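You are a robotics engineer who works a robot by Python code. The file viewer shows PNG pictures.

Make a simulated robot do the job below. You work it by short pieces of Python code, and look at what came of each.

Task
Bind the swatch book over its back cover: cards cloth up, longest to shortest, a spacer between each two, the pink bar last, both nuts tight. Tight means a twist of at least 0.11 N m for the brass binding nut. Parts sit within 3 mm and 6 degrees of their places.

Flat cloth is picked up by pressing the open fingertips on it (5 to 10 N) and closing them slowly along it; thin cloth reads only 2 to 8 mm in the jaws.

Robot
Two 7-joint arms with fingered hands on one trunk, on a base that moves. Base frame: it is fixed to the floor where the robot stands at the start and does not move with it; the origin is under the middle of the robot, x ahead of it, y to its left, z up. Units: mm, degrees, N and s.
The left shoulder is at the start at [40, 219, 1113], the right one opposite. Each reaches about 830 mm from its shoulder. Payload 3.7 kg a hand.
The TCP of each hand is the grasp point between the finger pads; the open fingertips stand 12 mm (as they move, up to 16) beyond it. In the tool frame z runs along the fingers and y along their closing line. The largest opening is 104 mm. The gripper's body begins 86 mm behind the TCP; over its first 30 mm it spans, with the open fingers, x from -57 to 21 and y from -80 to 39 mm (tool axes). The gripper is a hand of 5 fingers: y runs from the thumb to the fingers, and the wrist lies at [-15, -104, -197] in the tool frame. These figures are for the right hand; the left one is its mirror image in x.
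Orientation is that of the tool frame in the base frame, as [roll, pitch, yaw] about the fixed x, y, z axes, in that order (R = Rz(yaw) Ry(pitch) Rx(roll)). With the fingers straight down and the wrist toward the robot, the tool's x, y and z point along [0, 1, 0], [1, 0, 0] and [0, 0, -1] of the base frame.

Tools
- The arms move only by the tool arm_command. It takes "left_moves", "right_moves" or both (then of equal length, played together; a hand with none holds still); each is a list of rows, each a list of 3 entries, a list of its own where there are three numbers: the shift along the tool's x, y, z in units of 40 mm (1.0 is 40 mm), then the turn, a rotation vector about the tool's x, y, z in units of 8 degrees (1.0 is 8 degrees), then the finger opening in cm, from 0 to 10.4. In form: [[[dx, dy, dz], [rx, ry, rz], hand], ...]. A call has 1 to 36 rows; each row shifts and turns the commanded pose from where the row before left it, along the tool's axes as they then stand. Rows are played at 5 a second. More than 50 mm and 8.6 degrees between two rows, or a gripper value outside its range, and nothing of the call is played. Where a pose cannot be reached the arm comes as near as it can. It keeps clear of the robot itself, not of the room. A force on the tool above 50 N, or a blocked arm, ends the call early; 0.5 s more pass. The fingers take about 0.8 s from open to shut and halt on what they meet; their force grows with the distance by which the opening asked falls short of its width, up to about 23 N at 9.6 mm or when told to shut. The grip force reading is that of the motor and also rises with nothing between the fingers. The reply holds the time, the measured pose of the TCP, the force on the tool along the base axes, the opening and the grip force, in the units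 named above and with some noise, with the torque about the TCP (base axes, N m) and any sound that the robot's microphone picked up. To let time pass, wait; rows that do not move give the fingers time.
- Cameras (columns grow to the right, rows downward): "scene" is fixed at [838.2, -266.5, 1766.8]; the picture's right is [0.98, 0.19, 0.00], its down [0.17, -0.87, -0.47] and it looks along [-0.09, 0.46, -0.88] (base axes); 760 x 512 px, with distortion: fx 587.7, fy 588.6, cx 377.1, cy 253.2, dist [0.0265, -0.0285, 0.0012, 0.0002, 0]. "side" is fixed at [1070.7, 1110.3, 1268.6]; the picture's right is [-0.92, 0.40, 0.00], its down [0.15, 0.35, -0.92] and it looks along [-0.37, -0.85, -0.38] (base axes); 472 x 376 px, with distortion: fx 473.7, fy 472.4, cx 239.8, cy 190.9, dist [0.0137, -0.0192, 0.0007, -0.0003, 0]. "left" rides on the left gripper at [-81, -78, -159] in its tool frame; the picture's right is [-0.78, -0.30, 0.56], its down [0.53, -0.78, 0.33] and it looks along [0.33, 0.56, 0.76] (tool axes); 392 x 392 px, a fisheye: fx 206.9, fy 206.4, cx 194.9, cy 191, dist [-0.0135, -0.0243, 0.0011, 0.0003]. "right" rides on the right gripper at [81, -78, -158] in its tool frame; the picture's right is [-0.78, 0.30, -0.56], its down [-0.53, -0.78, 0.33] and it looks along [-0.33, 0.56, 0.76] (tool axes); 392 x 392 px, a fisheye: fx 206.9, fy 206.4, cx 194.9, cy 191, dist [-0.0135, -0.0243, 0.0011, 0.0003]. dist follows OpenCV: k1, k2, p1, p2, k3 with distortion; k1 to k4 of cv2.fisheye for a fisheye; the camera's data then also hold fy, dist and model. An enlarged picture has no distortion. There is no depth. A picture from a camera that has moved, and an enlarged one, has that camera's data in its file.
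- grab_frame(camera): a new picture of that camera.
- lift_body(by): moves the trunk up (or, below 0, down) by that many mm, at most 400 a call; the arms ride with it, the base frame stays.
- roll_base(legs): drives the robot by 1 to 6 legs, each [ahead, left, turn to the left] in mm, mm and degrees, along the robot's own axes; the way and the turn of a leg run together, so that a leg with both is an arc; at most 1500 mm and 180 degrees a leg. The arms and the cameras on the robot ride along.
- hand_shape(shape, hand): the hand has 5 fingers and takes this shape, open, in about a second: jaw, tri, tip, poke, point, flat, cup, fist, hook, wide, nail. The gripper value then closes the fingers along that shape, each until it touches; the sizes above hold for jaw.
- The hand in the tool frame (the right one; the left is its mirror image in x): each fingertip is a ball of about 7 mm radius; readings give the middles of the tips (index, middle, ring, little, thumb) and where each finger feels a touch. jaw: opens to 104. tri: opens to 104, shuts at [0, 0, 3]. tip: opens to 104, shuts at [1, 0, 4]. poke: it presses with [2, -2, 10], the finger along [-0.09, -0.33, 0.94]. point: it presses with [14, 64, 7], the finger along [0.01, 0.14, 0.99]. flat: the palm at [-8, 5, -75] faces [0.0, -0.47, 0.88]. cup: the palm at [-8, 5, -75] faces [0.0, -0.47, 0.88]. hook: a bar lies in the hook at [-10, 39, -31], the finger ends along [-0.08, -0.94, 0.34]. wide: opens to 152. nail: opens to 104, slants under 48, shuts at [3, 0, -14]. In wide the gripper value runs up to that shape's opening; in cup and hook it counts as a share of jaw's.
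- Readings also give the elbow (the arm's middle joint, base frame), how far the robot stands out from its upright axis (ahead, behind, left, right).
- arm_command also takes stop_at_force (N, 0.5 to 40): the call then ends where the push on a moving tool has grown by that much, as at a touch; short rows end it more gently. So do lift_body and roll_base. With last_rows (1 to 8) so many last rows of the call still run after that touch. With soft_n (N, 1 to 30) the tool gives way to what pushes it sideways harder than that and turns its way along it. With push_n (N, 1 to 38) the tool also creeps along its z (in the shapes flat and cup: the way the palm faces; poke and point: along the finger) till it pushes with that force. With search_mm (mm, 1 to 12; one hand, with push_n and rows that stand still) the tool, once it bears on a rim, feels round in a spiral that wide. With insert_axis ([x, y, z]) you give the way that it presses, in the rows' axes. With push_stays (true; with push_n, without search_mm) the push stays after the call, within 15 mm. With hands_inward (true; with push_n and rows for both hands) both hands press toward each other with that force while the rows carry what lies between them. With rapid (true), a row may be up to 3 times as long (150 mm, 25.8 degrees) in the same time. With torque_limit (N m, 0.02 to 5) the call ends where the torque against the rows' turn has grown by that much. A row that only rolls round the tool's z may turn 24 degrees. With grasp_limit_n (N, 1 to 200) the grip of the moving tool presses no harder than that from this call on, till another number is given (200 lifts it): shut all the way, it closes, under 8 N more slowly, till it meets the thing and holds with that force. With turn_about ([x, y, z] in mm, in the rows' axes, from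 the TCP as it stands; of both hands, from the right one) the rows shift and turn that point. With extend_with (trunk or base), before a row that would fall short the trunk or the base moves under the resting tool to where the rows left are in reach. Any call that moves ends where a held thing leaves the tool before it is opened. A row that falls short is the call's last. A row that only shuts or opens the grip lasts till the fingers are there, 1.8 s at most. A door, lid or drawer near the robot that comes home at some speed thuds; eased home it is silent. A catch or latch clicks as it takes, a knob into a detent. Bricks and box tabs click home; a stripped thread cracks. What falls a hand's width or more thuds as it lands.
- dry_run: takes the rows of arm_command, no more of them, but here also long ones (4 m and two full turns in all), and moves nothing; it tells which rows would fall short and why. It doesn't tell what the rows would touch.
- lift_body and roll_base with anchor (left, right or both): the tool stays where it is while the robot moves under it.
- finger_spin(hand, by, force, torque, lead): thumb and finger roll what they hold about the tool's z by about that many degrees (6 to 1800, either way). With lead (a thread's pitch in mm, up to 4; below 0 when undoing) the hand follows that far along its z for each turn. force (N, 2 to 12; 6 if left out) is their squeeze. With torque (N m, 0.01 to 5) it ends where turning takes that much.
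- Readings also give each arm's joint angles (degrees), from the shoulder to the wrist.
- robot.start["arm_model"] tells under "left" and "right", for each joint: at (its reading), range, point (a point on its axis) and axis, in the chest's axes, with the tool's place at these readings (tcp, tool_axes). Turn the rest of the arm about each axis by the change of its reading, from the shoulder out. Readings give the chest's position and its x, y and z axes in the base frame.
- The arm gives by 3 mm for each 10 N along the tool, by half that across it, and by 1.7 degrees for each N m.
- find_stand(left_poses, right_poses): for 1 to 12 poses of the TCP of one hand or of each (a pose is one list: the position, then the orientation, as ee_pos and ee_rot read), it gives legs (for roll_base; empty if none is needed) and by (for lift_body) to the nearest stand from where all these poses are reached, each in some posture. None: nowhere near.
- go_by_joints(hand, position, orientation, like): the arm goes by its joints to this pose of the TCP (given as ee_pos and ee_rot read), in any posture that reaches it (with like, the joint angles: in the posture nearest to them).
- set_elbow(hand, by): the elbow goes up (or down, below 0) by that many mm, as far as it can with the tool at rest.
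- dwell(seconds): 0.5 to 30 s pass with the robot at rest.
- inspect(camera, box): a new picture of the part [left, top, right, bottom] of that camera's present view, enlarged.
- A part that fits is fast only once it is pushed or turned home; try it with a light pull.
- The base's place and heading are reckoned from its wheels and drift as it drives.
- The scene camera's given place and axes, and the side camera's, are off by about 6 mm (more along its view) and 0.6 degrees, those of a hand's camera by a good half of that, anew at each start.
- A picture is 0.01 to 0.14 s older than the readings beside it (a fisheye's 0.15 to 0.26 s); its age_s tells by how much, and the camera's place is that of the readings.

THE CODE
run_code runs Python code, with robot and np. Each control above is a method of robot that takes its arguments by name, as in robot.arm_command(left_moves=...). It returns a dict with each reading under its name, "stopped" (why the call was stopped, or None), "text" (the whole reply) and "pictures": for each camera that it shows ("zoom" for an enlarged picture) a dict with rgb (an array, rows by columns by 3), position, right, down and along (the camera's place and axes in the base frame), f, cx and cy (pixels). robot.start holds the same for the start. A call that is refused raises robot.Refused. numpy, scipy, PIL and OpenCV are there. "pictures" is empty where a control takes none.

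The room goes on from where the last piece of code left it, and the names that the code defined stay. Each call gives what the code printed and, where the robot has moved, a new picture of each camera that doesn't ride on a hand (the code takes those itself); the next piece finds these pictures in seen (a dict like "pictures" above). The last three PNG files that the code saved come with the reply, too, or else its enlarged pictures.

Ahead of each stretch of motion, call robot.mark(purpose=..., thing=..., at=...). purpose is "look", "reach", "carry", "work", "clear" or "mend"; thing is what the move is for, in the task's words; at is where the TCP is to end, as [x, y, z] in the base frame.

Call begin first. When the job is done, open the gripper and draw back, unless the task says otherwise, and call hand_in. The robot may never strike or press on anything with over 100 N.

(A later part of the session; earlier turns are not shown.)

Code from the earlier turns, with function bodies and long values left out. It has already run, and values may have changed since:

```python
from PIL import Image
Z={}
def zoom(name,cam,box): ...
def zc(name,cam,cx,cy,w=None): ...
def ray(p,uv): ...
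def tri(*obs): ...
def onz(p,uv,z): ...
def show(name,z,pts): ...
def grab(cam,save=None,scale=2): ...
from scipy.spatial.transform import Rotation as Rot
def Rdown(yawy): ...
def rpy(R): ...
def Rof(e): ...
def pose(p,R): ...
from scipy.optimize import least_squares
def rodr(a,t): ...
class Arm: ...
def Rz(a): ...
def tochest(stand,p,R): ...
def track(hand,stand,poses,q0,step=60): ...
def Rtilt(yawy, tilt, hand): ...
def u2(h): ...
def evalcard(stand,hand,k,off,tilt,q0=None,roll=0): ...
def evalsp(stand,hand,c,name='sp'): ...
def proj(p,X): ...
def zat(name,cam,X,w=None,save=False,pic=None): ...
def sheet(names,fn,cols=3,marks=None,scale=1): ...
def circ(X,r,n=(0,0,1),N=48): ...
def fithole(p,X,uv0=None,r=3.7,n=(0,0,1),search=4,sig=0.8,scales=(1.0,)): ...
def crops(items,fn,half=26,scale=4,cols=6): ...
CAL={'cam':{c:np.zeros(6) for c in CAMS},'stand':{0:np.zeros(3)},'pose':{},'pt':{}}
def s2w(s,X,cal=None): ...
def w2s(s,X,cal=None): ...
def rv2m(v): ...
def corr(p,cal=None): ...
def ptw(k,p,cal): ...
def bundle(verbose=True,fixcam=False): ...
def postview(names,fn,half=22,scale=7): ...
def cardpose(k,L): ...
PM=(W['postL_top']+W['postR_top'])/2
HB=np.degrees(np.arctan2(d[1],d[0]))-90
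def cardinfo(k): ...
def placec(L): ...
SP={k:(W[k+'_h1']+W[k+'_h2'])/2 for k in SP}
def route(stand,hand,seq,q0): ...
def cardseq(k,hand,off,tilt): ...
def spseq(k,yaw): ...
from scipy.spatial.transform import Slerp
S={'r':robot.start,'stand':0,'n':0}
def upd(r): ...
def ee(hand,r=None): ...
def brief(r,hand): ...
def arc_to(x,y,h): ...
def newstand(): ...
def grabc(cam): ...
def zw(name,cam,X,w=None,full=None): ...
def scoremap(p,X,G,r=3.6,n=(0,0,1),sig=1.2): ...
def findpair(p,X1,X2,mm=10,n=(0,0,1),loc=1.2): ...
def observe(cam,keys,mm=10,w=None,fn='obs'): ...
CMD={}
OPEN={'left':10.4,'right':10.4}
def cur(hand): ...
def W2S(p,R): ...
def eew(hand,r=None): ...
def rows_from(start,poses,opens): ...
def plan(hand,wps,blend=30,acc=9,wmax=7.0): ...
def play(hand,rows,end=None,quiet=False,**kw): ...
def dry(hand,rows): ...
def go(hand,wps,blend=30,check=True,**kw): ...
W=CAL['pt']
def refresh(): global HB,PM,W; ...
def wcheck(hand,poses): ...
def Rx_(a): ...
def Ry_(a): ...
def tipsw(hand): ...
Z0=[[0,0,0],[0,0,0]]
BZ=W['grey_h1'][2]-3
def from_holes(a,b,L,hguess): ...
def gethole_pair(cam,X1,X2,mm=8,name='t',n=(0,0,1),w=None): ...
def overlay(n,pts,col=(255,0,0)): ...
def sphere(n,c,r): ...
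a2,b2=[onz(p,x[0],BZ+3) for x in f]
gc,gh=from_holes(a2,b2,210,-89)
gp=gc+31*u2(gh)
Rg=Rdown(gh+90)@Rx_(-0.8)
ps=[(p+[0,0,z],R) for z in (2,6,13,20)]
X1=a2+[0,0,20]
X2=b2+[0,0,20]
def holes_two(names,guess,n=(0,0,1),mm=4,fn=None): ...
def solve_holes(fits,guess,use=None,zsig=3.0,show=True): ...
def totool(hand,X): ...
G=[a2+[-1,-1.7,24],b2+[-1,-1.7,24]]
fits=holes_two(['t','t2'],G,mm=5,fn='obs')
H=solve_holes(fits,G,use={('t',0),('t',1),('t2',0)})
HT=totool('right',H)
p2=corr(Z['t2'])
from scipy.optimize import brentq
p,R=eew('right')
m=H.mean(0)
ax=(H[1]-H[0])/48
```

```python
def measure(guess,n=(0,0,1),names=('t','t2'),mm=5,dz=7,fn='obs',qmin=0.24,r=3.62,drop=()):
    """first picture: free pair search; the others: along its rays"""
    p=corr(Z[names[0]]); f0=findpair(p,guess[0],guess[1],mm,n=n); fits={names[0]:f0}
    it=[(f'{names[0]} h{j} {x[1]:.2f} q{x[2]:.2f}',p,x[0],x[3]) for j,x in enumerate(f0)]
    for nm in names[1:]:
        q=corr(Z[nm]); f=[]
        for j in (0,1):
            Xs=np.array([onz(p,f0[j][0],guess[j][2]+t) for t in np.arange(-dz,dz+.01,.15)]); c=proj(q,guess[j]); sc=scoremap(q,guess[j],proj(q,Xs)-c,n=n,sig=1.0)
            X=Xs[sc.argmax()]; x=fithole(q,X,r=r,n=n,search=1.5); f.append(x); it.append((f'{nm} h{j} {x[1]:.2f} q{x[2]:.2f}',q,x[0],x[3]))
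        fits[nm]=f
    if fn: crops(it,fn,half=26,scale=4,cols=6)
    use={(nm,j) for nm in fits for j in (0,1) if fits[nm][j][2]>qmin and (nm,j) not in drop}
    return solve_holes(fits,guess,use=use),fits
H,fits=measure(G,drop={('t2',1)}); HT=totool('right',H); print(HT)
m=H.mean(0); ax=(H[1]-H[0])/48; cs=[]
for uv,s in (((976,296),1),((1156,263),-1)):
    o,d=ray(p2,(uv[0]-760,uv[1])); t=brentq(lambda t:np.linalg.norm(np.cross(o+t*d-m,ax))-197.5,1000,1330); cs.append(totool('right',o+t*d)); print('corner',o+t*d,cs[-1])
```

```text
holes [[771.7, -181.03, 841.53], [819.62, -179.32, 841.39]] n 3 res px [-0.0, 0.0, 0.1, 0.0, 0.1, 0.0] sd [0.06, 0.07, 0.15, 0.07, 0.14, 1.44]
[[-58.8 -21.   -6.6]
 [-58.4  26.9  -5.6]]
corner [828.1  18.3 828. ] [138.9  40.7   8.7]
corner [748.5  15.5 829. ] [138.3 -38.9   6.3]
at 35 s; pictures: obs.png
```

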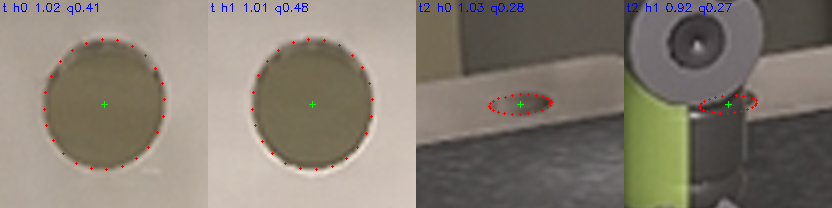

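```python
def frame_from(HT,far=None,up=None,sgn=None):
    """part frame in the tool: origin between the holes (top face), y from hole 0 to hole 1, z up"""
    o=HT.mean(0); y=HT[1]-HT[0]; y/=np.linalg.norm(y)
    if far is not None: x=o-np.array(far); x-=y*(x@y); x/=np.linalg.norm(x); z=np.cross(x,y)
    else: z=np.array(up,float); z-=y*(z@y); z/=np.linalg.norm(z); x=np.cross(y,z)
    return o,np.column_stack([x,y,z])
def tool_for(F,z,xy=None,pitch=0):
    o,Rc=F; R=Rz(HB)@Ry_(pitch)@Rc.T; c=np.r_[PM[:2] if xy is None else xy,z]; return c-R@o,R
HT2=HT.copy(); HT2[0,2]-=0; HT2[1,2]=HT2[0,2]+1.3
F=frame_from(HT2,far=np.mean(cs,0)); print(F,PM)
TOP=PM[2]; pT,RT=tool_for(F,TOP+8); print(pT,rpy(RT))
g,Rn=eew('right'); sl=Slerp([0,1],Rot.from_matrix([Rn,RT]))
rows,poses=plan('right',[(g+[0,15,45],sl(0.03).as_matrix(),None,20),([770,120,915],sl(0.55).as_matrix(),None,32),(pT+[0,-10,20],RT,None,32),(pT,RT,None,8)],blend=40)
print(len(rows),wcheck('right',poses))
```

```text
(array([-58.6,   2.9,  -6. ]), array([[-1. ,  0. ,  0.1],
       [ 0. ,  1. ,  0. ],
       [-0.1,  0. , -1. ]])) [768.9 318.4 889.6]
[710.1 314.9 895.5] [ 178.5   -3.9 -179.3]
wrist dist 334..406 ik err 0.0 qmin [  67.   91. -104.  104.   74.  -53.  -24.] qmax [ 97. 140. -72. 121. 108. -39.  14.]
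21 True
at 35 s; pictures: none, as the robot has not moved
```

```python
r=play('right',rows,poses[-1])
def toworld(hand,X):
    p,R=eew(hand); return np.array(X)@R.T+p
def hovercheck(hand,HT,cams=('scene','side'),mm=3,dz=4,drop=(),n=(0,0,1),r=3.62):
    G=toworld(hand,HT); names=[]
    for i,c in enumerate(cams):
        nm='v%d'%i; zw(nm,c,G.mean(0)-[0,0,4],w=(None if c in('scene','side') else 100)); names.append(nm)
    H,fits=measure(G,names=names,mm=mm,dz=dz,drop=drop,n=n,r=r)
    sheet(names,'t',marks={nm:[proj(corr(Z[nm]),W[k]) for k in('postL_top','postR_top')] for nm in names},cols=2)
    return H,fits
def err_to_posts(H):
    d=H[1]-H[0]; yaw=(np.degrees(np.arctan2(d[1],d[0]))-90-HB+90)%180-90; e=H.mean(0)-PM
    print('holes minus posts: dx %.2f dy %.2f dz %.2f yaw %.2f, height diff %.2f'%(*e,yaw,d[2])); return e,yaw
H,fits=hovercheck('right',HT2); e,yaw=err_to_posts(H); print(totool('right',H))
```

```text
t=40.5 stopped=None pos=[709.2, 321.9, 897.8] rot=[178.3, -4.1, -178.0] F=[-0.1, -0.8, -0.6] T=[-0.02, 0.01, 0.04] w=71.8 ff=8.3
    right_fingertips: [[9.7, 45.9, 4.0], [-9.8, 38.5, 4.0], [-24.6, -4.7, -64.9], [-37.0, -5.1, -70.7], [0.6, -43.0, 3.1]]
    right_touch: [[9.8, 42.4, 1.4], [-6.8, 42.0, -7.4], [-32.3, 17.3, -29.0], -, [1.7, -38.2, 0.5]]
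    right_joint angles: [101.1, 91.8, -105.5, 118.3, 106.1, -51.2, -23.7]
    right_elbow: [640.6, -62.6, 1112.3]
    right joints allow a turn about the tool's z of: [160.0, -170.0]
    world [711.9 314.  897.8] miss (array([ 1.9, -0.9,  2.3]), [0.17, 0.19, -0.01])
holes [[773.82, 292.05, 899.56], [770.4, 339.93, 899.71]] n 1 res px [-0.0, -0.0] sd [0.25, 1.96, 3.08, 49.87, 4.07, 3.08]
holes minus posts: dx 3.24 dy -2.44 dz 10.08 yaw 2.94, height diff 0.15
[[-61.3 -22.5  -6.8]
 [-58.5  25.4  -5.4]]
at 40 s; pictures: scene, side, obs.png, t.png
```

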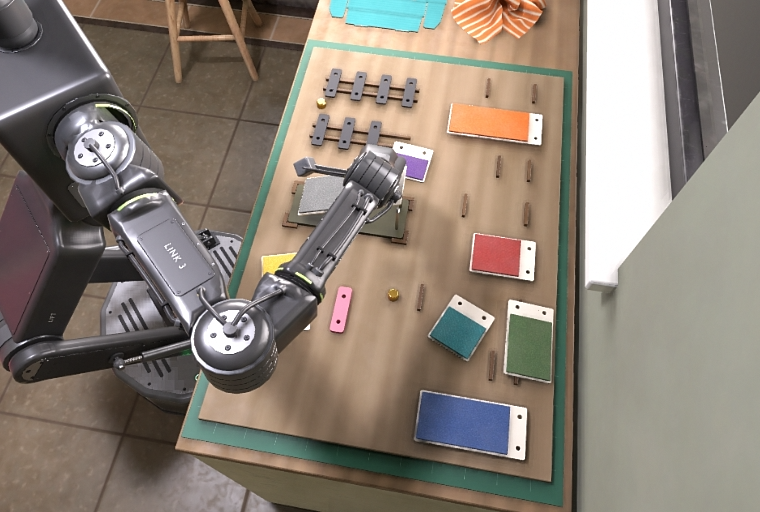

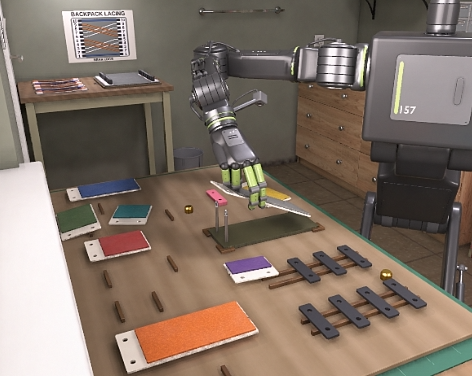

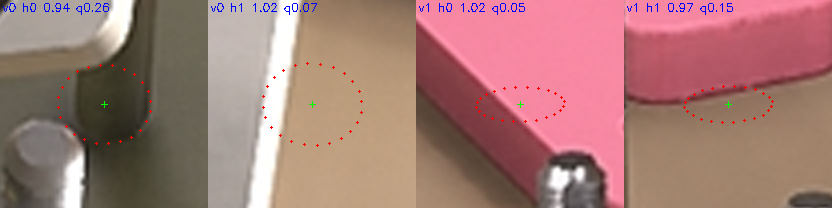

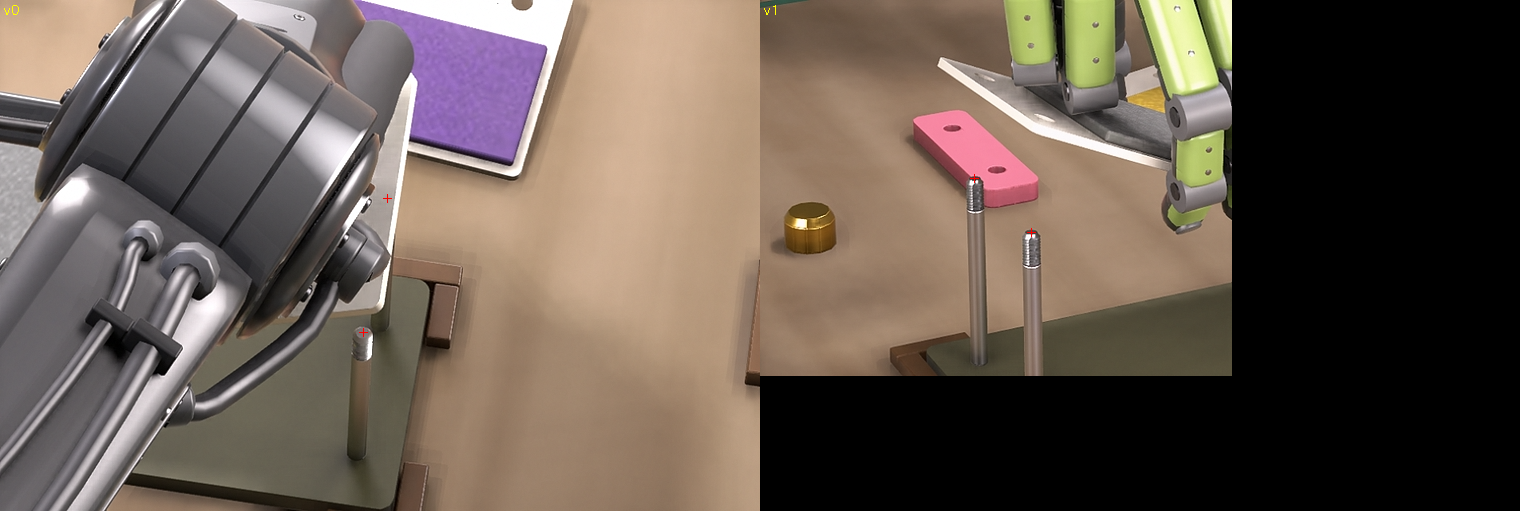

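```python
p=grabc('right'); Image.fromarray(p['rgb']).resize((784,784),Image.LANCZOS).save('hr.png'); Z['hf']=p
zw('t2','side',[680,318,885],w=125); zw('t','scene',[610,318,850]); sheet(['t','t2'],'t')
A,e1=tri((corr(Z['v0']),(416,76)),(corr(Z['v1']),(278,132))); B,e2=tri((corr(Z['v0']),(383,312)),(corr(Z['v1']),(179,58))); print(A,e1,B,e2,totool('right',[A,B]))
```

```text
[772.2 358.3 931.1] [np.float64(0.4869761628755777), np.float64(0.4869761628753428)] [775.9 278.1 927.9] [np.float64(1.0965179473924929), np.float64(1.0965179473926032)] [[-58.3  44.6 -36.2]
 [-61.2 -35.6 -35.7]]
at 40 s; pictures: hr.png, t.png
```

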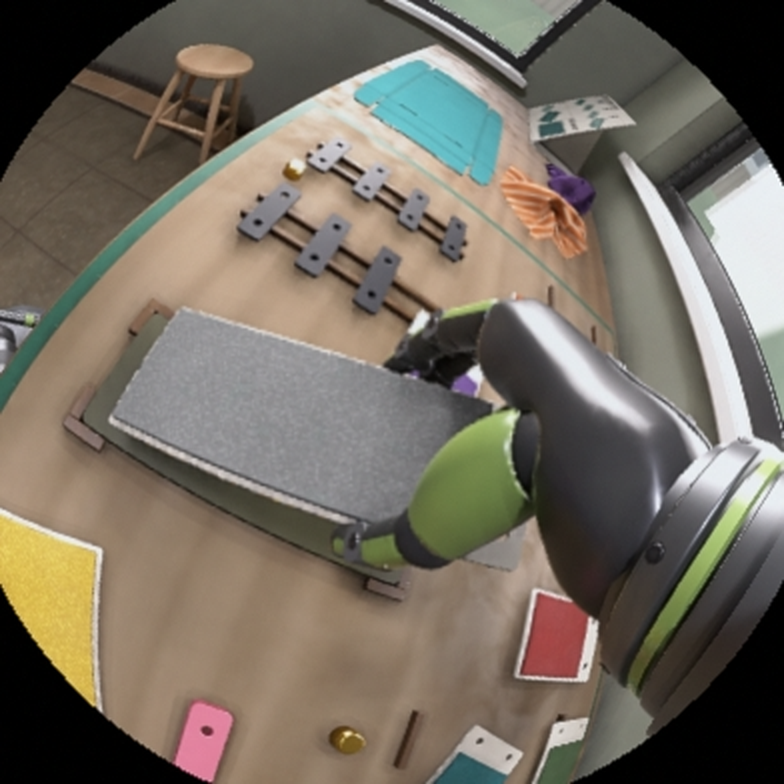

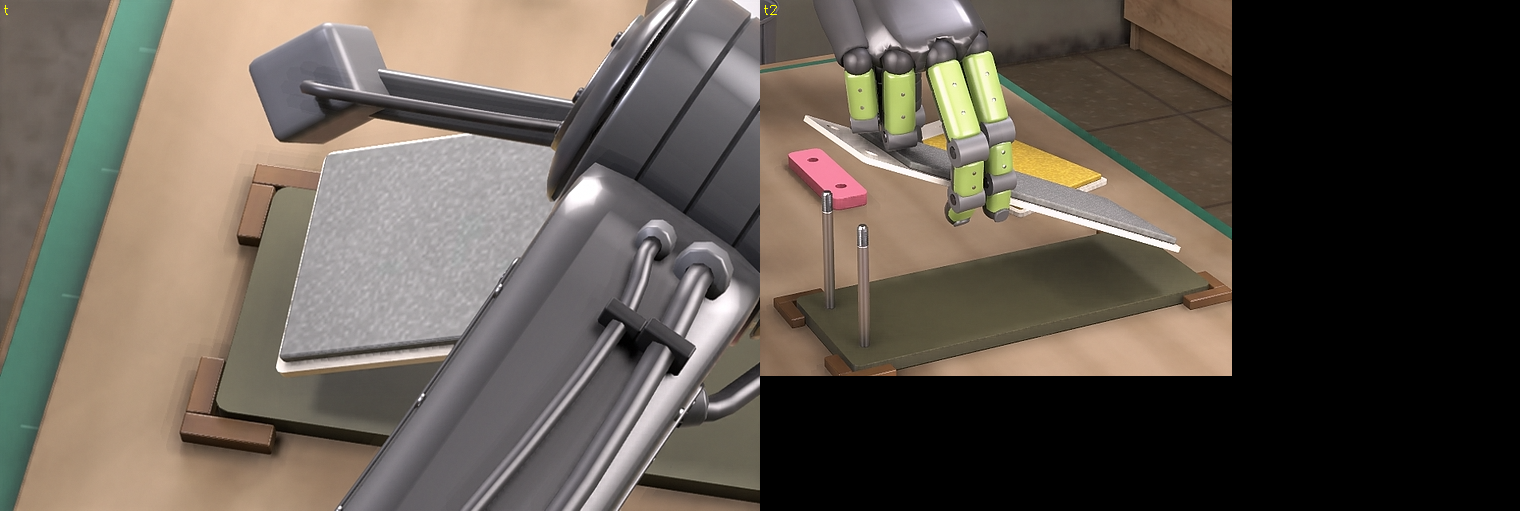

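```python
C,e3=tri((corr(Z['t']),(324,152)),(corr(Z['t2']),(421,246))); print(C,e3,np.linalg.norm(C-A))
At,Bt,Ct=totool('right',[A,B,C])
yv=(At-Bt)/np.linalg.norm(At-Bt); xv=At-Ct; xv-=yv*(xv@yv); xv/=np.linalg.norm(xv)
o=(At+Bt)/2-12.5*xv; F=(o,np.column_stack([xv,yv,np.cross(xv,yv)])); print(F)
tips=np.array(S['r']['right_fingertips']); print('tips in card frame',(tips-o)@F[1])
rowB=(SP['B1']+SP['B3'])/2; print(rowB)
pS,RS=tool_for(F,BZ+12+3+4+2.5,xy=rowB[:2]+79*u2(HB),pitch=-2); print(pS,rpy(RS),(tips@RS.T+pS)-[0,0,BZ])
g,Rn=eew('right'); sl=Slerp([0,1],Rot.from_matrix([Rn,RS])); CMD.pop('right',None)
rows,poses=plan('right',[(np.r_[pS[:2]+[5,-25],885],sl(.9).as_matrix(),None,20),(pS+[0,0,18],RS,None,14),(pS+[0,0,2],RS,None,5)],blend=20)
print(len(rows),wcheck('right',poses))
```

```text
[582.9 354.5 846.7] [np.float64(0.358921776277317), np.float64(0.3589217762774311)] 207.30429908998812
(array([-48.7,   4.1, -30.1]), array([[-0.9,  0. ,  0.5],
       [ 0. ,  1. , -0. ],
       [-0.5, -0. , -0.9]]))
tips in card frame [[-66.4  43.6  -3.5]
 [-49.4  35.5 -12.5]
 [ -5.1  -7.7  42.3]
 [  8.5  -8.5  41.6]
 [-60.5 -45.6  -5. ]]
[630.3 495.6 824.1]
[652.3 493.4 828. ] [-178.6  -26.1  178.9] [[642.2 539.4  15.6]
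 [659.7 531.7   7.2]
 [702.9 489.3  63.6]
 [716.6 488.8  63.3]
 [650.  450.4  14.4]]
wrist dist 350..444 ik err 0.0 qmin [ 52.  51. -97.  94.  97. -61. -23.] qmax [ 92.  90. -57. 118. 106. -51.  -3.]
17 True
at 40 s; pictures: none, as the robot has not moved
```

```python
robot.mark(purpose='mend',thing='grey card: lay it on the spacer row to grip it at its middle',at=w2s(1,pS).tolist())
r=play('right',rows,poses[-1])
print(tipsw('right')-[0,0,BZ])
zw('t2','side',[630,495,830],w=125); zw('t','scene',[630,495,830]); sheet(['t','t2'],'t')
```

```text
t=44.3 stopped=None pos=[643.9, 500.7, 829.1] rot=[-178.5, -26.1, -179.8] F=[0.2, -0.1, -0.3] T=[0.03, -0.04, 0.0] w=71.5 ff=7.7
    right_fingertips: [[9.7, 45.9, 4.0], [-9.0, 39.1, 2.9], [-24.6, -4.7, -64.9], [-37.0, -5.1, -70.7], [0.6, -43.0, 3.1]]
    right_touch: [[10.3, 42.8, 1.6], [-6.7, 42.1, -8.1], [-33.2, 18.7, -28.9], -, [1.5, -37.0, 0.6]]
    right_joint angles: [86.5, 54.8, -105.7, 95.1, 122.3, -39.4, -14.9]
    right_elbow: [715.5, 123.9, 1095.3]
    right joints allow a turn about the tool's z of: [200.0, -100.0]
    world [650.7 494.2 829.1] miss (array([-1.6,  0.8, -0.9]), [-0.08, 0.04, 0.09])
[[640.5 540.2  16.6]
 [657.8 533.1   9.6]
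 [701.3 490.3  64.6]
 [715.  489.8  64.4]
 [648.4 451.2  15.5]]
at 44 s; pictures: scene, side, t.png
```

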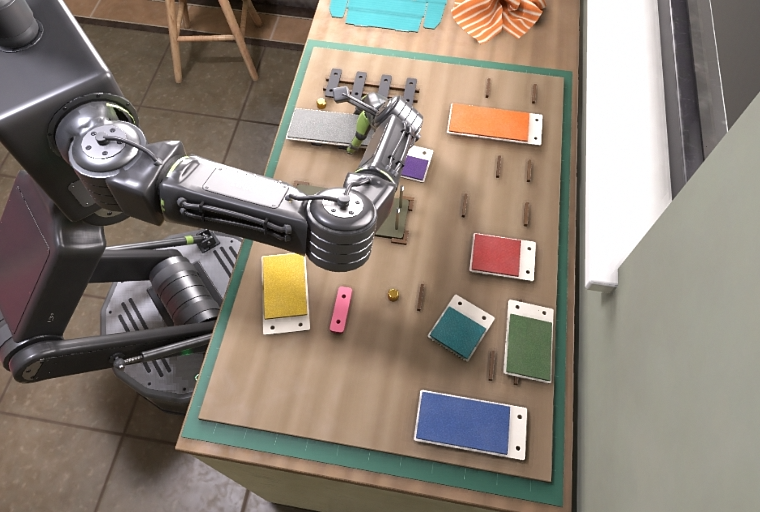

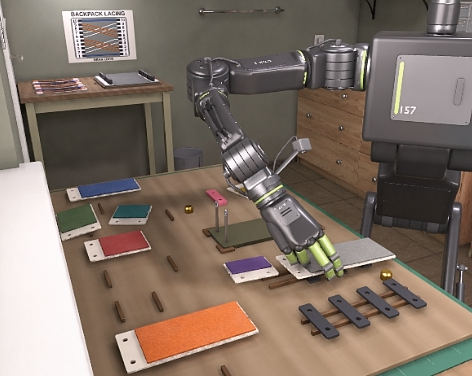

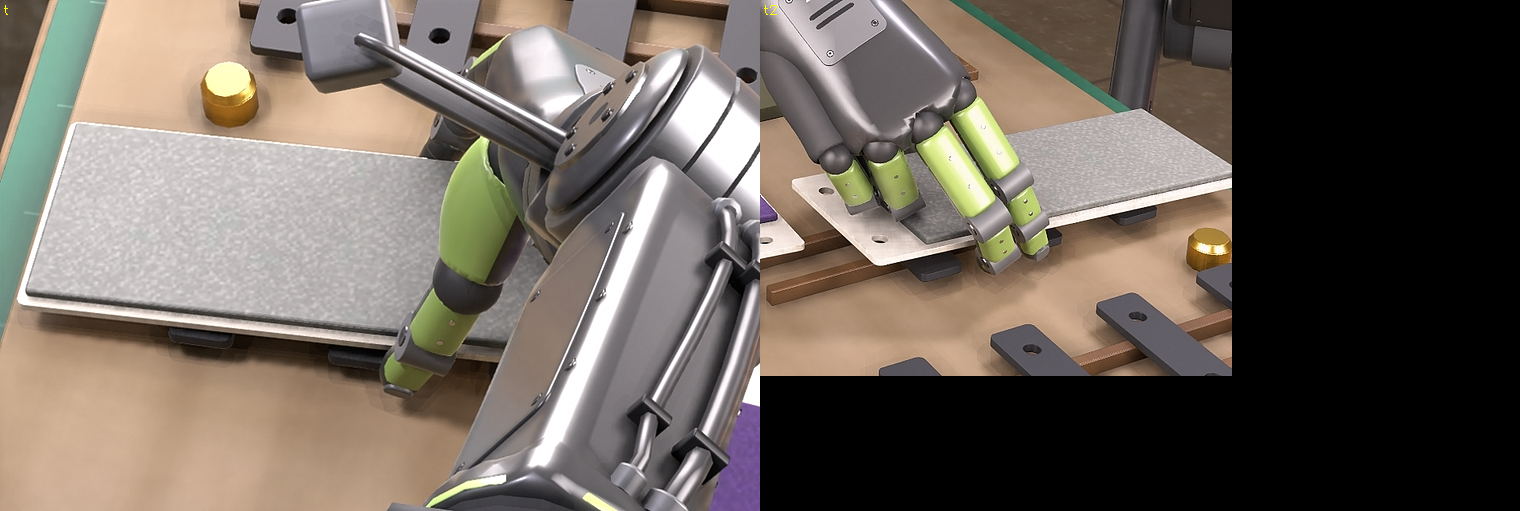

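```python
p,R=cur('right'); ps=[(p-[0,0,1.5],R)]*4
r=play('right',rows_from((p,R),ps,[6.8,7.8,8.6,9.6]),ps[-1],quiet=True)
Rg=Rdown(HB+90)@Rx_(-0.3)
r=go('right',[([640,494,838],Rg@Ry_(17),9.6,10),([613,495,838],Rg,9.4,10)],blend=8)
G=[np.r_[rowB[:2]+79*u2(HB)+s*24*u2(HB+90),BZ+15] for s in(-1,1)]
zw('t','scene',np.mean(G,0)); zw('t2','side',np.mean(G,0)); H,fits=measure(G,mm=10,dz=2); sheet(['t','t2'],'t')
print(from_holes(H[0],H[1],210,0))
```

```text
t=48.5 stopped=None pos=[605.1, 499.9, 837.5] rot=[179.9, 0.0, -177.5] F=[-0.8, -0.2, -0.6] T=[0.01, 0.02, -0.01] w=92.6 ff=0.0
    right_fingertips: [[9.5, 54.2, 4.4], [-7.5, 53.9, 3.9], [-24.5, -6.9, -55.0], [-36.1, -6.8, -61.8], [0.3, -54.7, 2.3]]
    right_joint angles: [103.5, 50.8, -122.0, 119.3, 63.5, -34.2, 37.2]
    right_elbow: [711.9, 140.3, 1150.6]
    right joints allow a turn about the tool's z of: [140.0, -10.0]
    world [611.9 494.3 837.5] miss (array([-1.1, -0.7, -0.5]), [-0.2, -0.01, 0.07])
holes [[710.87, 470.58, 826.99], [711.24, 518.58, 827.0]] n 4 res px [0.0, 0.0, -0.1, -0.1, 0.0, -0.0, -0.1, 0.1] sd [0.07, 0.08, 0.09, 0.07, 0.08, 0.09]
(array([619.1, 495.3]), np.float64(-0.43706577467756347))
at 49 s; pictures: scene, side, obs.png, t.png
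```

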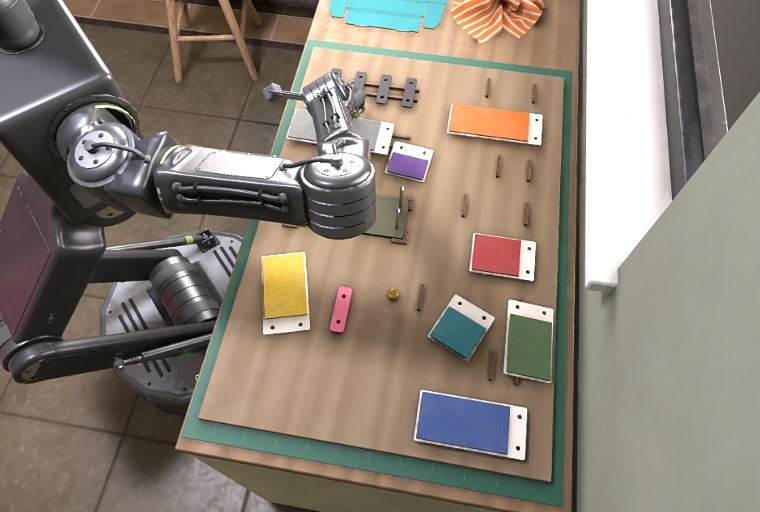

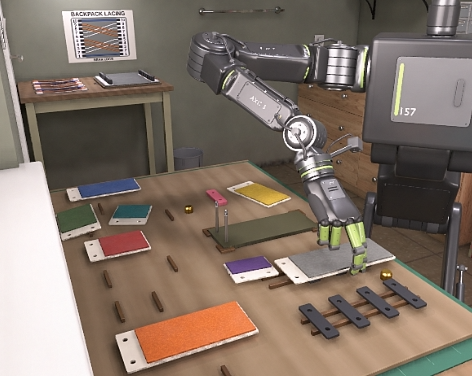

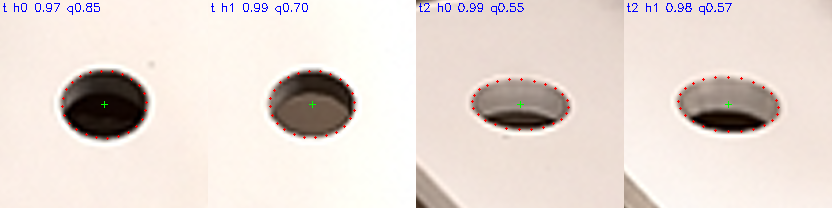

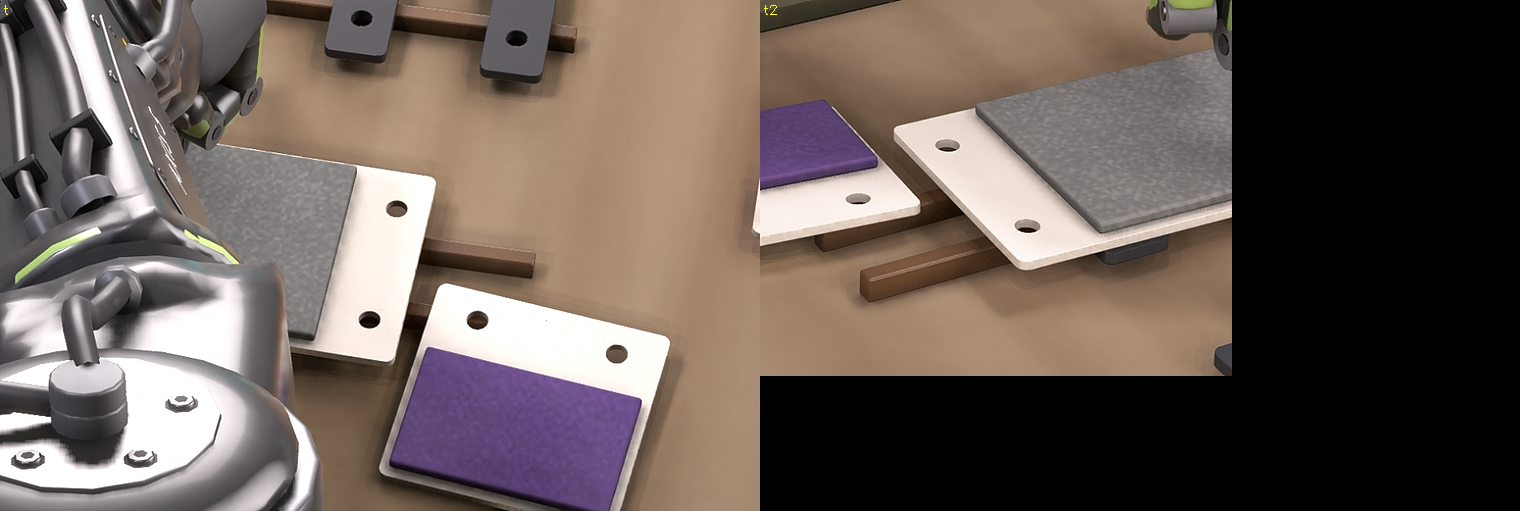

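```python
def settle(hand,p,R,tol=0.6,**kw):
    """small correction, if the reading is off the aim by more than tol"""
    pt,Rt=W2S(np.array(p,float),R); pm,Rm=ee(hand); d=pt-pm
    if np.abs(d).max()>tol:
        return play(hand,[[(Rm.T@d/40).tolist(),[0,0,0],OPEN[hand]]],None,quiet=True,**kw)
gc,gh=from_holes(H[0],H[1],210,0); gp=gc-6*u2(gh); Rg=Rdown(gh+90)@Rx_(-0.4); zg=H[:,2].mean()-1.5+4.0
robot.mark(purpose='reach',thing='grey card (longest)',at=w2s(1,[*gp,zg]).tolist())
CMD.pop('right',None)
r=go('right',[([*gp,zg+0.4],Rg,9.0,5)])
print(tipsw('right')-[0,0,zg-4])
```

```text
t=49.3 stopped=None pos=[604.7, 502.9, 830.4] rot=[179.6, -0.3, -179.1] F=[-0.7, 0.4, -0.2] T=[-0.03, 0.02, -0.01] w=89.7 ff=0.0
    right_fingertips: [[8.9, 52.3, 3.8], [-9.7, 52.3, 3.6], [-24.5, -6.9, -55.0], [-36.1, -6.8, -61.8], [0.2, -52.3, 3.3]]
    right_joint angles: [101.4, 50.7, -121.2, 119.1, 60.0, -34.5, 40.7]
    right_elbow: [715.0, 143.0, 1140.6]
    right joints allow a turn about the tool's z of: [140.0, -10.0]
    world [611.5 497.3 830.4] miss (array([-1.6,  1.9,  0.5]), [-0.0, 0.3, 0.05])
[[603.  549.7   1.5]
 [621.6 549.6   1.6]
 [636.3 489.9  59.7]
 [647.9 489.8  66.5]
 [611.  445.    1.2]]
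at 49 s; pictures: scene, side
```

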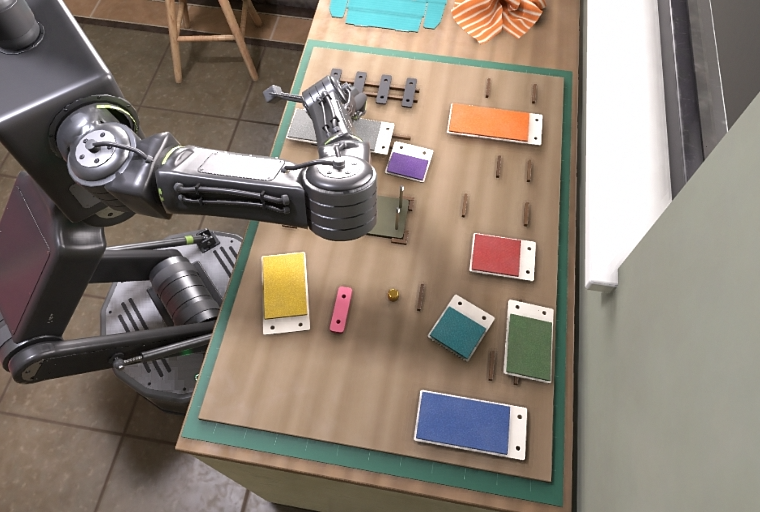

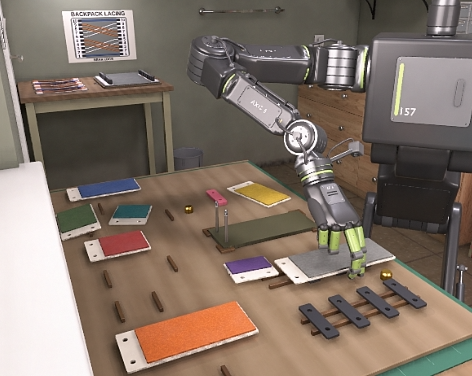

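```python
r=settle('right',[*gp,zg],Rg); print(eew('right')[0]-[*gp,zg])
r=play('right',[Z0+[8.2],Z0+[7.4],Z0+[6.8],Z0+[6.8]],grasp_limit_n=10)
robot.mark(purpose='carry',thing='grey card (longest)',at=w2s(1,[*(PM[:2]-98*u2(HB)),832]).tolist())
p,R=cur('right'); ps=[(p+[0,0,z],R) for z in (2,6,13,20,25)]
r=play('right',rows_from((p,R),ps,[6.8]*5),ps[-1])
G=H+[0,0,25]
zw('t','scene',np.mean(G,0)); zw('t2','side',np.mean(G,0)); H,fits=measure(G,mm=6,dz=10); sheet(['t','t2'],'t')
HT=totool('right',H); print(HT)
```

```text
[ 0.2 -1.  -1.4]
t=51.5 stopped=None pos=[606.6, 500.1, 828.1] rot=[179.6, -0.3, -179.0] F=[0.2, 0.2, 0.1] T=[-0.03, -0.05, 0.0] w=78.4 ff=10.0
    right_mean force: [-0.07, -0.18, -0.07]
    right_fingertips: [[7.7, 47.6, 4.1], [-8.7, 46.4, 4.1], [-25.1, -6.2, -63.8], [-36.4, -6.3, -69.4], [0.3, -44.6, 3.0]]
    right_touch: [[8.0, 42.7, 4.3], [-8.1, 41.1, 2.8], -, -, [0.0, -37.9, 3.6]]
    right_joint angles: [101.4, 51.1, -121.4, 119.1, 60.1, -34.3, 40.2]
    right_elbow: [715.3, 138.6, 1140.9]
    right joints allow a turn about the tool's z of: [140.0, -10.0]
    world [613.4 494.5 828.1] miss None
t=53.0 stopped=None pos=[605.8, 501.1, 854.4] rot=[179.5, -0.3, -179.1] F=[-0.1, 0.5, -0.6] T=[0.0, 0.02, 0.0] w=78.5 ff=9.8
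    right_fingertips: [[8.8, 46.7, 4.8], [-8.7, 46.4, 4.1], [-25.1, -5.3, -64.4], [-36.9, -4.7, -70.3], [0.3, -44.6, 3.0]]
    right_touch: [[8.8, 42.4, 4.7], [-8.7, 40.6, 3.7], -, -, [0.2, -38.1, 2.9]]
    right_joint angles: [106.3, 51.7, -121.9, 120.5, 65.8, -35.5, 37.7]
    right_elbow: [713.7, 132.3, 1159.6]
    right joints allow a turn about the tool's z of: [140.0, -10.0]
    world [612.6 495.5 854.4] miss (array([-0.8,  1. ,  1.3]), [0.1, 0.0, -0.1])
holes [[710.31, 470.96, 854.71], [711.3, 518.97, 854.86]] n 4 res px [0.1, 0.0, -0.0, 0.0, 0.1, -0.0, -0.0, -0.0] sd [0.07, 0.08, 0.09, 0.07, 0.08, 0.08]
[[-97.9 -23.9  -1. ]
 [-98.5  24.2  -0.8]]
at 53 s; pictures: scene, side, obs.png, t.png
```

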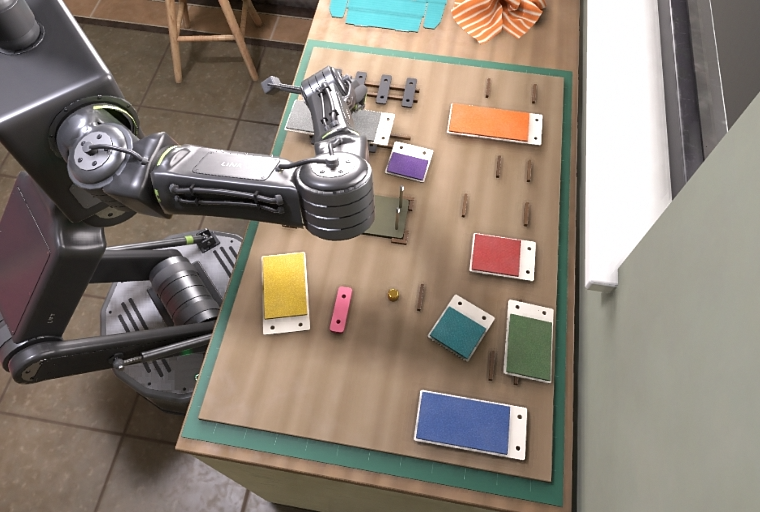

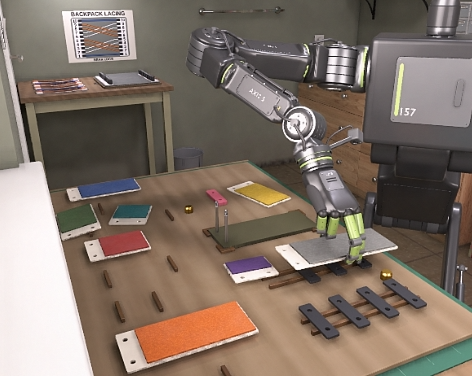

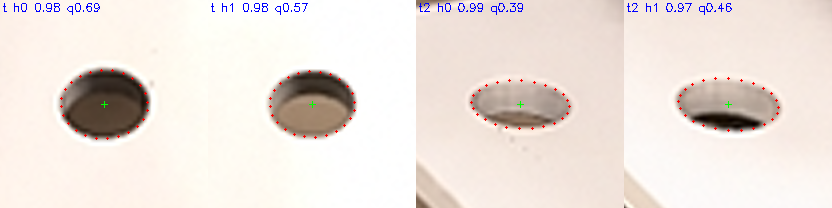

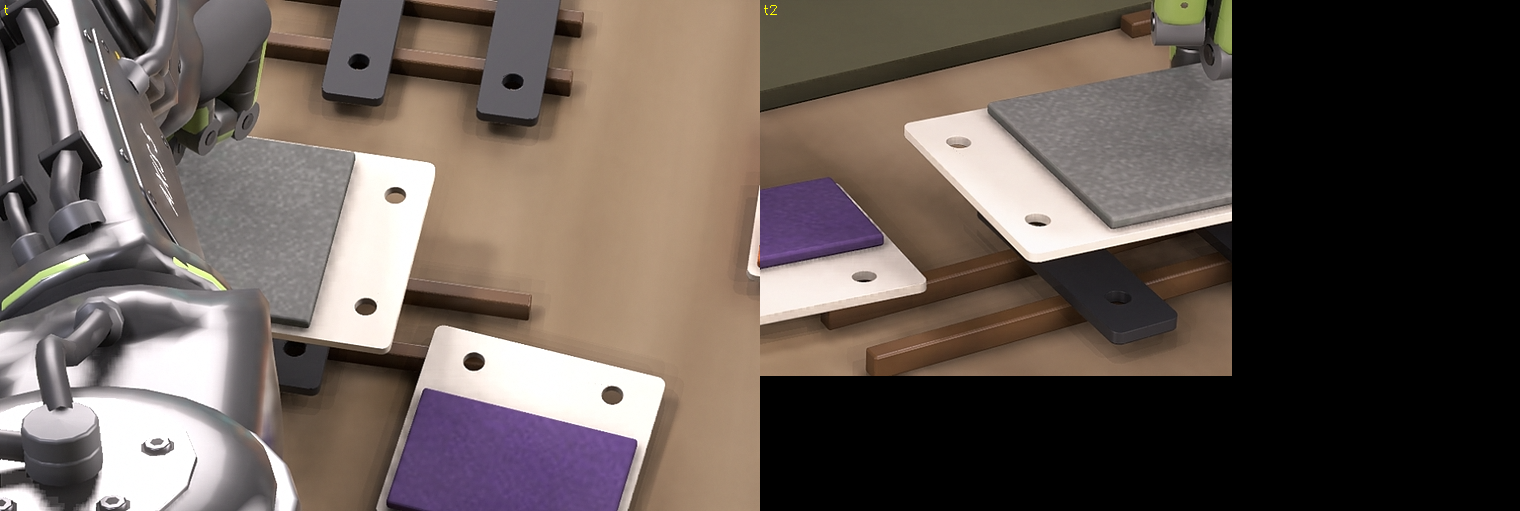

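```python
F=frame_from(HT,far=[0,0.3,1.5]); pT,RT=tool_for(F,TOP+7); print(pT,rpy(RT))
g,Rn=eew('right')
rows,poses=plan('right',[([g[0]+15,g[1]-40,905],Rn,None,20),(pT+[0,15,12],RT,None,24),(pT,RT,None,6)],blend=25)
print(len(rows),wcheck('right',poses))
r=play('right',rows,poses[-1])
H,fits=hovercheck('right',HT,mm=4,dz=8); e,yaw=err_to_posts(H); print(totool('right',H))
```

```text
[670.7 315.  898.1] [ 179.7   -1.4 -178.1]
wrist dist 302..337 ik err 0.0 qmin [  65.   55. -107.  121.   67.  -55.  -14.] qmax [ 95.  94. -69. 128.  99. -43.  31.]
14 True
t=56.8 stopped=None pos=[667.8, 321.6, 897.1] rot=[179.7, -1.0, -177.1] F=[-0.9, 1.3, 0.2] T=[0.0, 0.01, 0.0] w=78.3 ff=10.4
    right_fingertips: [[9.1, 46.5, 5.2], [-9.3, 46.8, 3.5], [-25.1, -5.3, -64.4], [-36.9, -4.7, -70.3], [0.3, -44.6, 3.0]]
    right_touch: [[9.1, 42.2, 5.9], [-9.5, 42.1, 3.7], -, -, [0.1, -38.4, 3.0]]
    right_joint angles: [114.2, 94.3, -117.5, 128.9, 95.4, -52.1, -13.2]
    right_elbow: [631.1, -70.6, 1103.6]
    right joints allow a turn about the tool's z of: [40.0, -190.0]
    world [670.5 314.6 897.1] miss (array([-0.2, -0.3, -1. ]), [-0.02, -0.4, -0.33])
holes [[768.31, 294.63, 897.67], [767.48, 342.6, 897.63]] n 4 res px [0.2, 0.2, 0.2, 0.1, 0.2, -0.1, 0.3, -0.1] sd [0.07, 0.08, 0.09, 0.07, 0.08, 0.09]
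holes minus posts: dx -0.97 dy 0.18 dz 8.10 yaw -0.16, height diff -0.04
[[-97.1 -22.7  -2.4]
 [-97.7  25.2  -2.1]]
at 57 s; pictures: scene, side, obs.png, t.png
```

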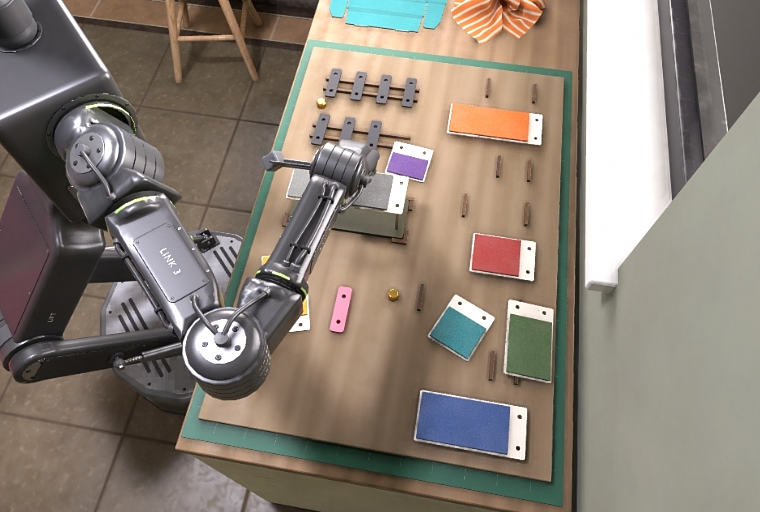

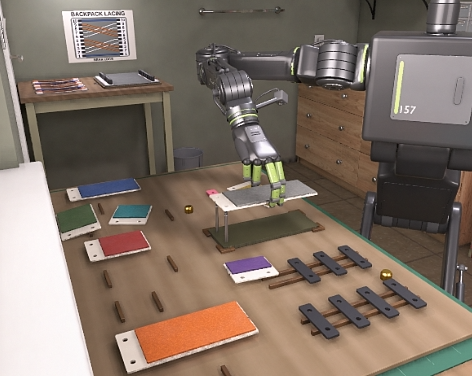

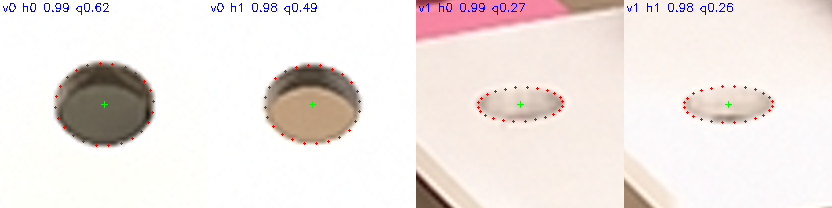

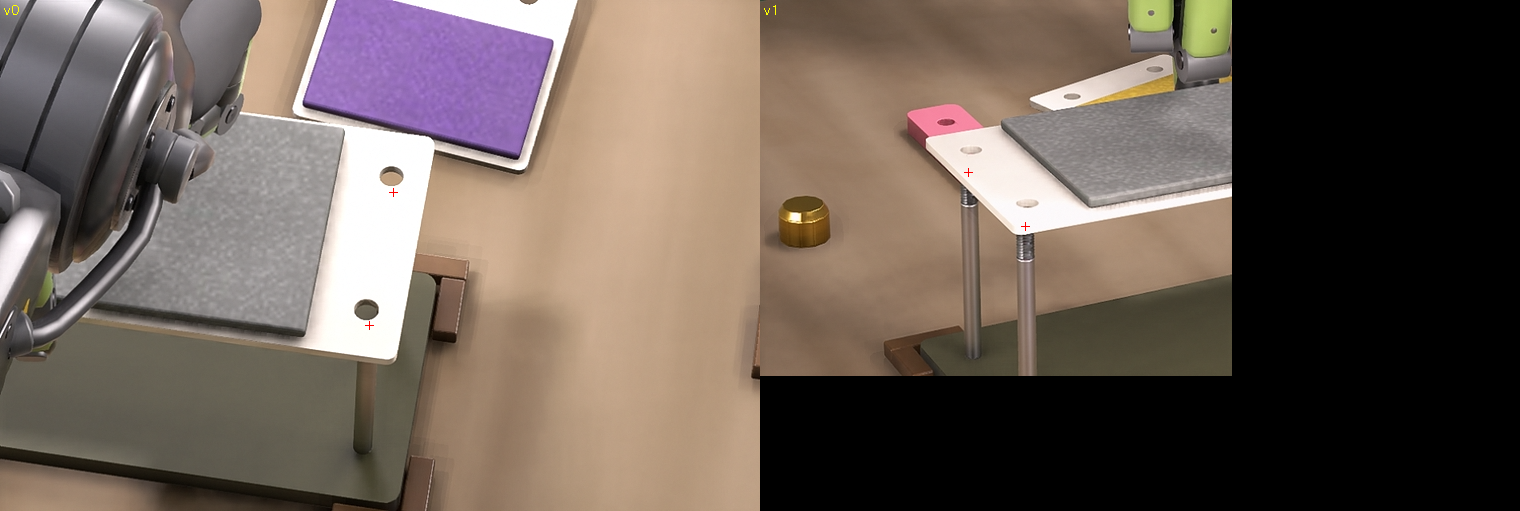

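```python
def nudge(hand,d,yaw=0,about=None,n=1,steps=None,opening=None,quiet=True,**kw):
    """relative move in world axes; yaw about the vertical through 'about'; lateral part first"""
    p,R=ee(hand); Rs=Rz(-CAL['stand'][S['stand']][2]); d=Rs@np.array(d,float); Ry=Rz(yaw); sh=np.zeros(3)
    if yaw and about is not None:
        a=w2s(S['stand'],about); sh=Ry@(p-a)+a-p
    zs=steps if steps is not None else [(i+1)/n for i in range(n)]
    ps=[(p+sh+[d[0],d[1],d[2]*f],Ry@R) for f in zs]
    CMD.pop(hand,None)
    return play(hand,rows_from((p,R),ps,[OPEN[hand] if opening is None else opening]*len(ps)),None,quiet=quiet,**kw)
HT=totool('right',H); g0=eew('right')[0]
r=nudge('right',[-e[0],-e[1],-3.8],-yaw,H.mean(0),n=2); print(eew('right')[0]-g0,r['right_ee_rot'])
H,fits=hovercheck('right',HT,mm=2.5,dz=3); e,yaw=err_to_posts(H); print(totool('right',H))
```

```text
[ 1.2 -1.1 -2.6] [179.2, -1.0, -176.7]
holes [[768.61, 295.44, 894.25], [767.32, 343.43, 894.51]] n 4 res px [-0.2, -0.1, -0.3, -0.1, -0.3, 0.1, -0.3, 0.1] sd [0.07, 0.08, 0.09, 0.07, 0.08, 0.09]
holes minus posts: dx -0.90 dy 1.00 dz 4.83 yaw 0.39, height diff 0.25
[[-96.2 -21.4  -1.7]
 [-96.6  26.6  -1.3]]
at 58 s; pictures: scene, side, obs.png, t.png
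```

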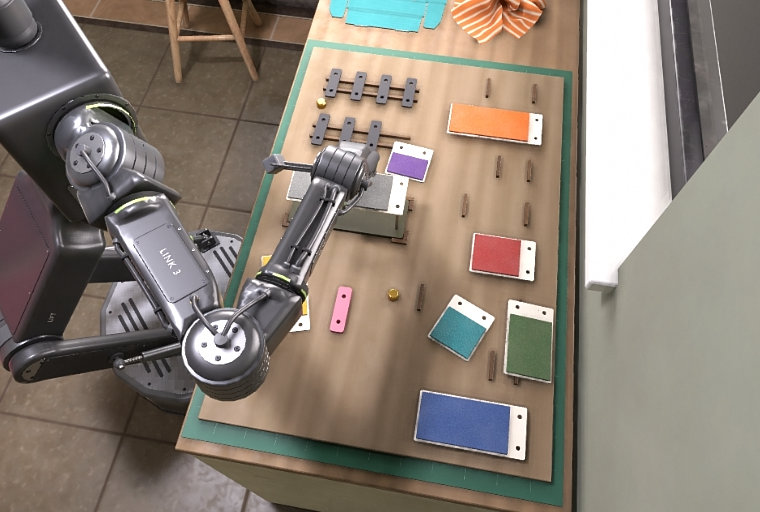

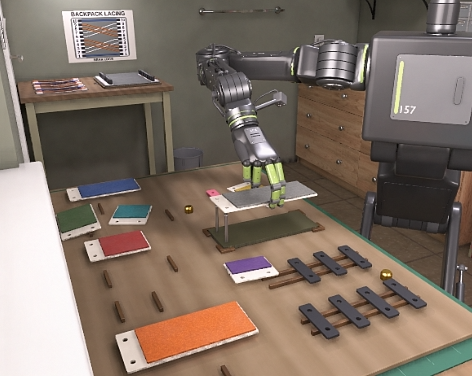

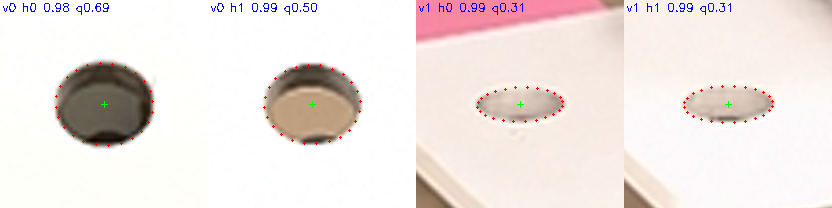

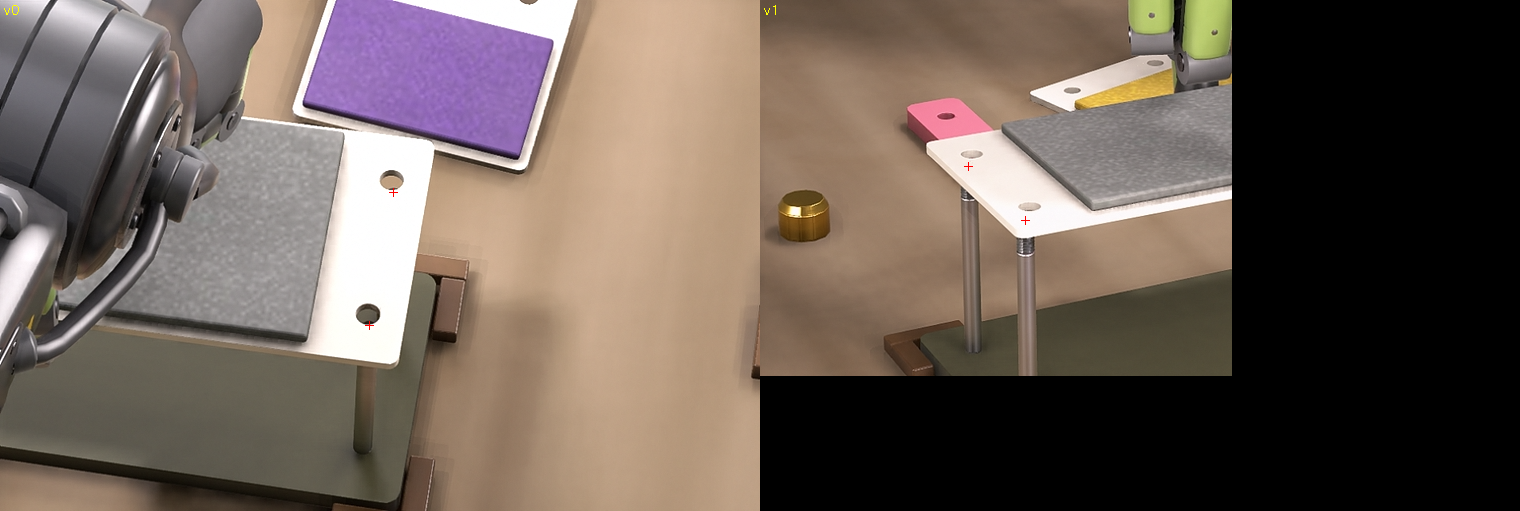

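```python
print(S['r']['right_ee_pos'],S['r']['right_ee_rot'],S['r']['clock'],S['r']['chest position'],S['r']['right_joint angles'])
for i in range(5):
    rr=robot.grab_frame(camera='right'); p=rr['pictures']['right']
    print(rr.get('clock'),rr.get('right_ee_pos'),rr.get('right_ee_rot'),rr.get('chest position'),rr.get('right_joint angles'),np.round(p['position'],2).tolist(),np.round(p['along'],4).tolist())
print(rr['text'])
rr=robot.dry_run(right_moves=[Z0+[6.8]]); print(rr.keys(), rr['text'])
```

```text
[669.0, 320.5, 894.5] [179.2, -1.0, -176.7] 57.5 [212.4, 265.5, 1113.7] [113.8, 94.6, -117.8, 128.6, 96.0, -51.2, -14.7]
None None None None None [594.2, 236.0, 1053.9] [0.2856, 0.5838, -0.76]
None None None None None [594.2, 236.0, 1053.9] [0.2856, 0.5838, -0.76]
None None None None None [594.2, 236.0, 1053.9] [0.2856, 0.5838, -0.76]
None None None None None [594.2, 236.0, 1053.9] [0.2856, 0.5838, -0.76]
None None None None None [594.2, 236.0, 1053.9] [0.2856, 0.5838, -0.76]
taken
dict_keys(['stopped', 'text', 'every row is in reach', 'right fingertips at the last pose, as now bent (base frame)', 'pictures']) every row is in reach
right fingertips at the last pose, as now bent (base frame): [[657.0, 367.0, 890.0], [675.0, 368.0, 890.0], [695.0, 317.0, 959.0], [707.0, 317.0, 963.0], [671.0, 277.0, 891.0]]
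at 58 s; pictures: scene, side
```

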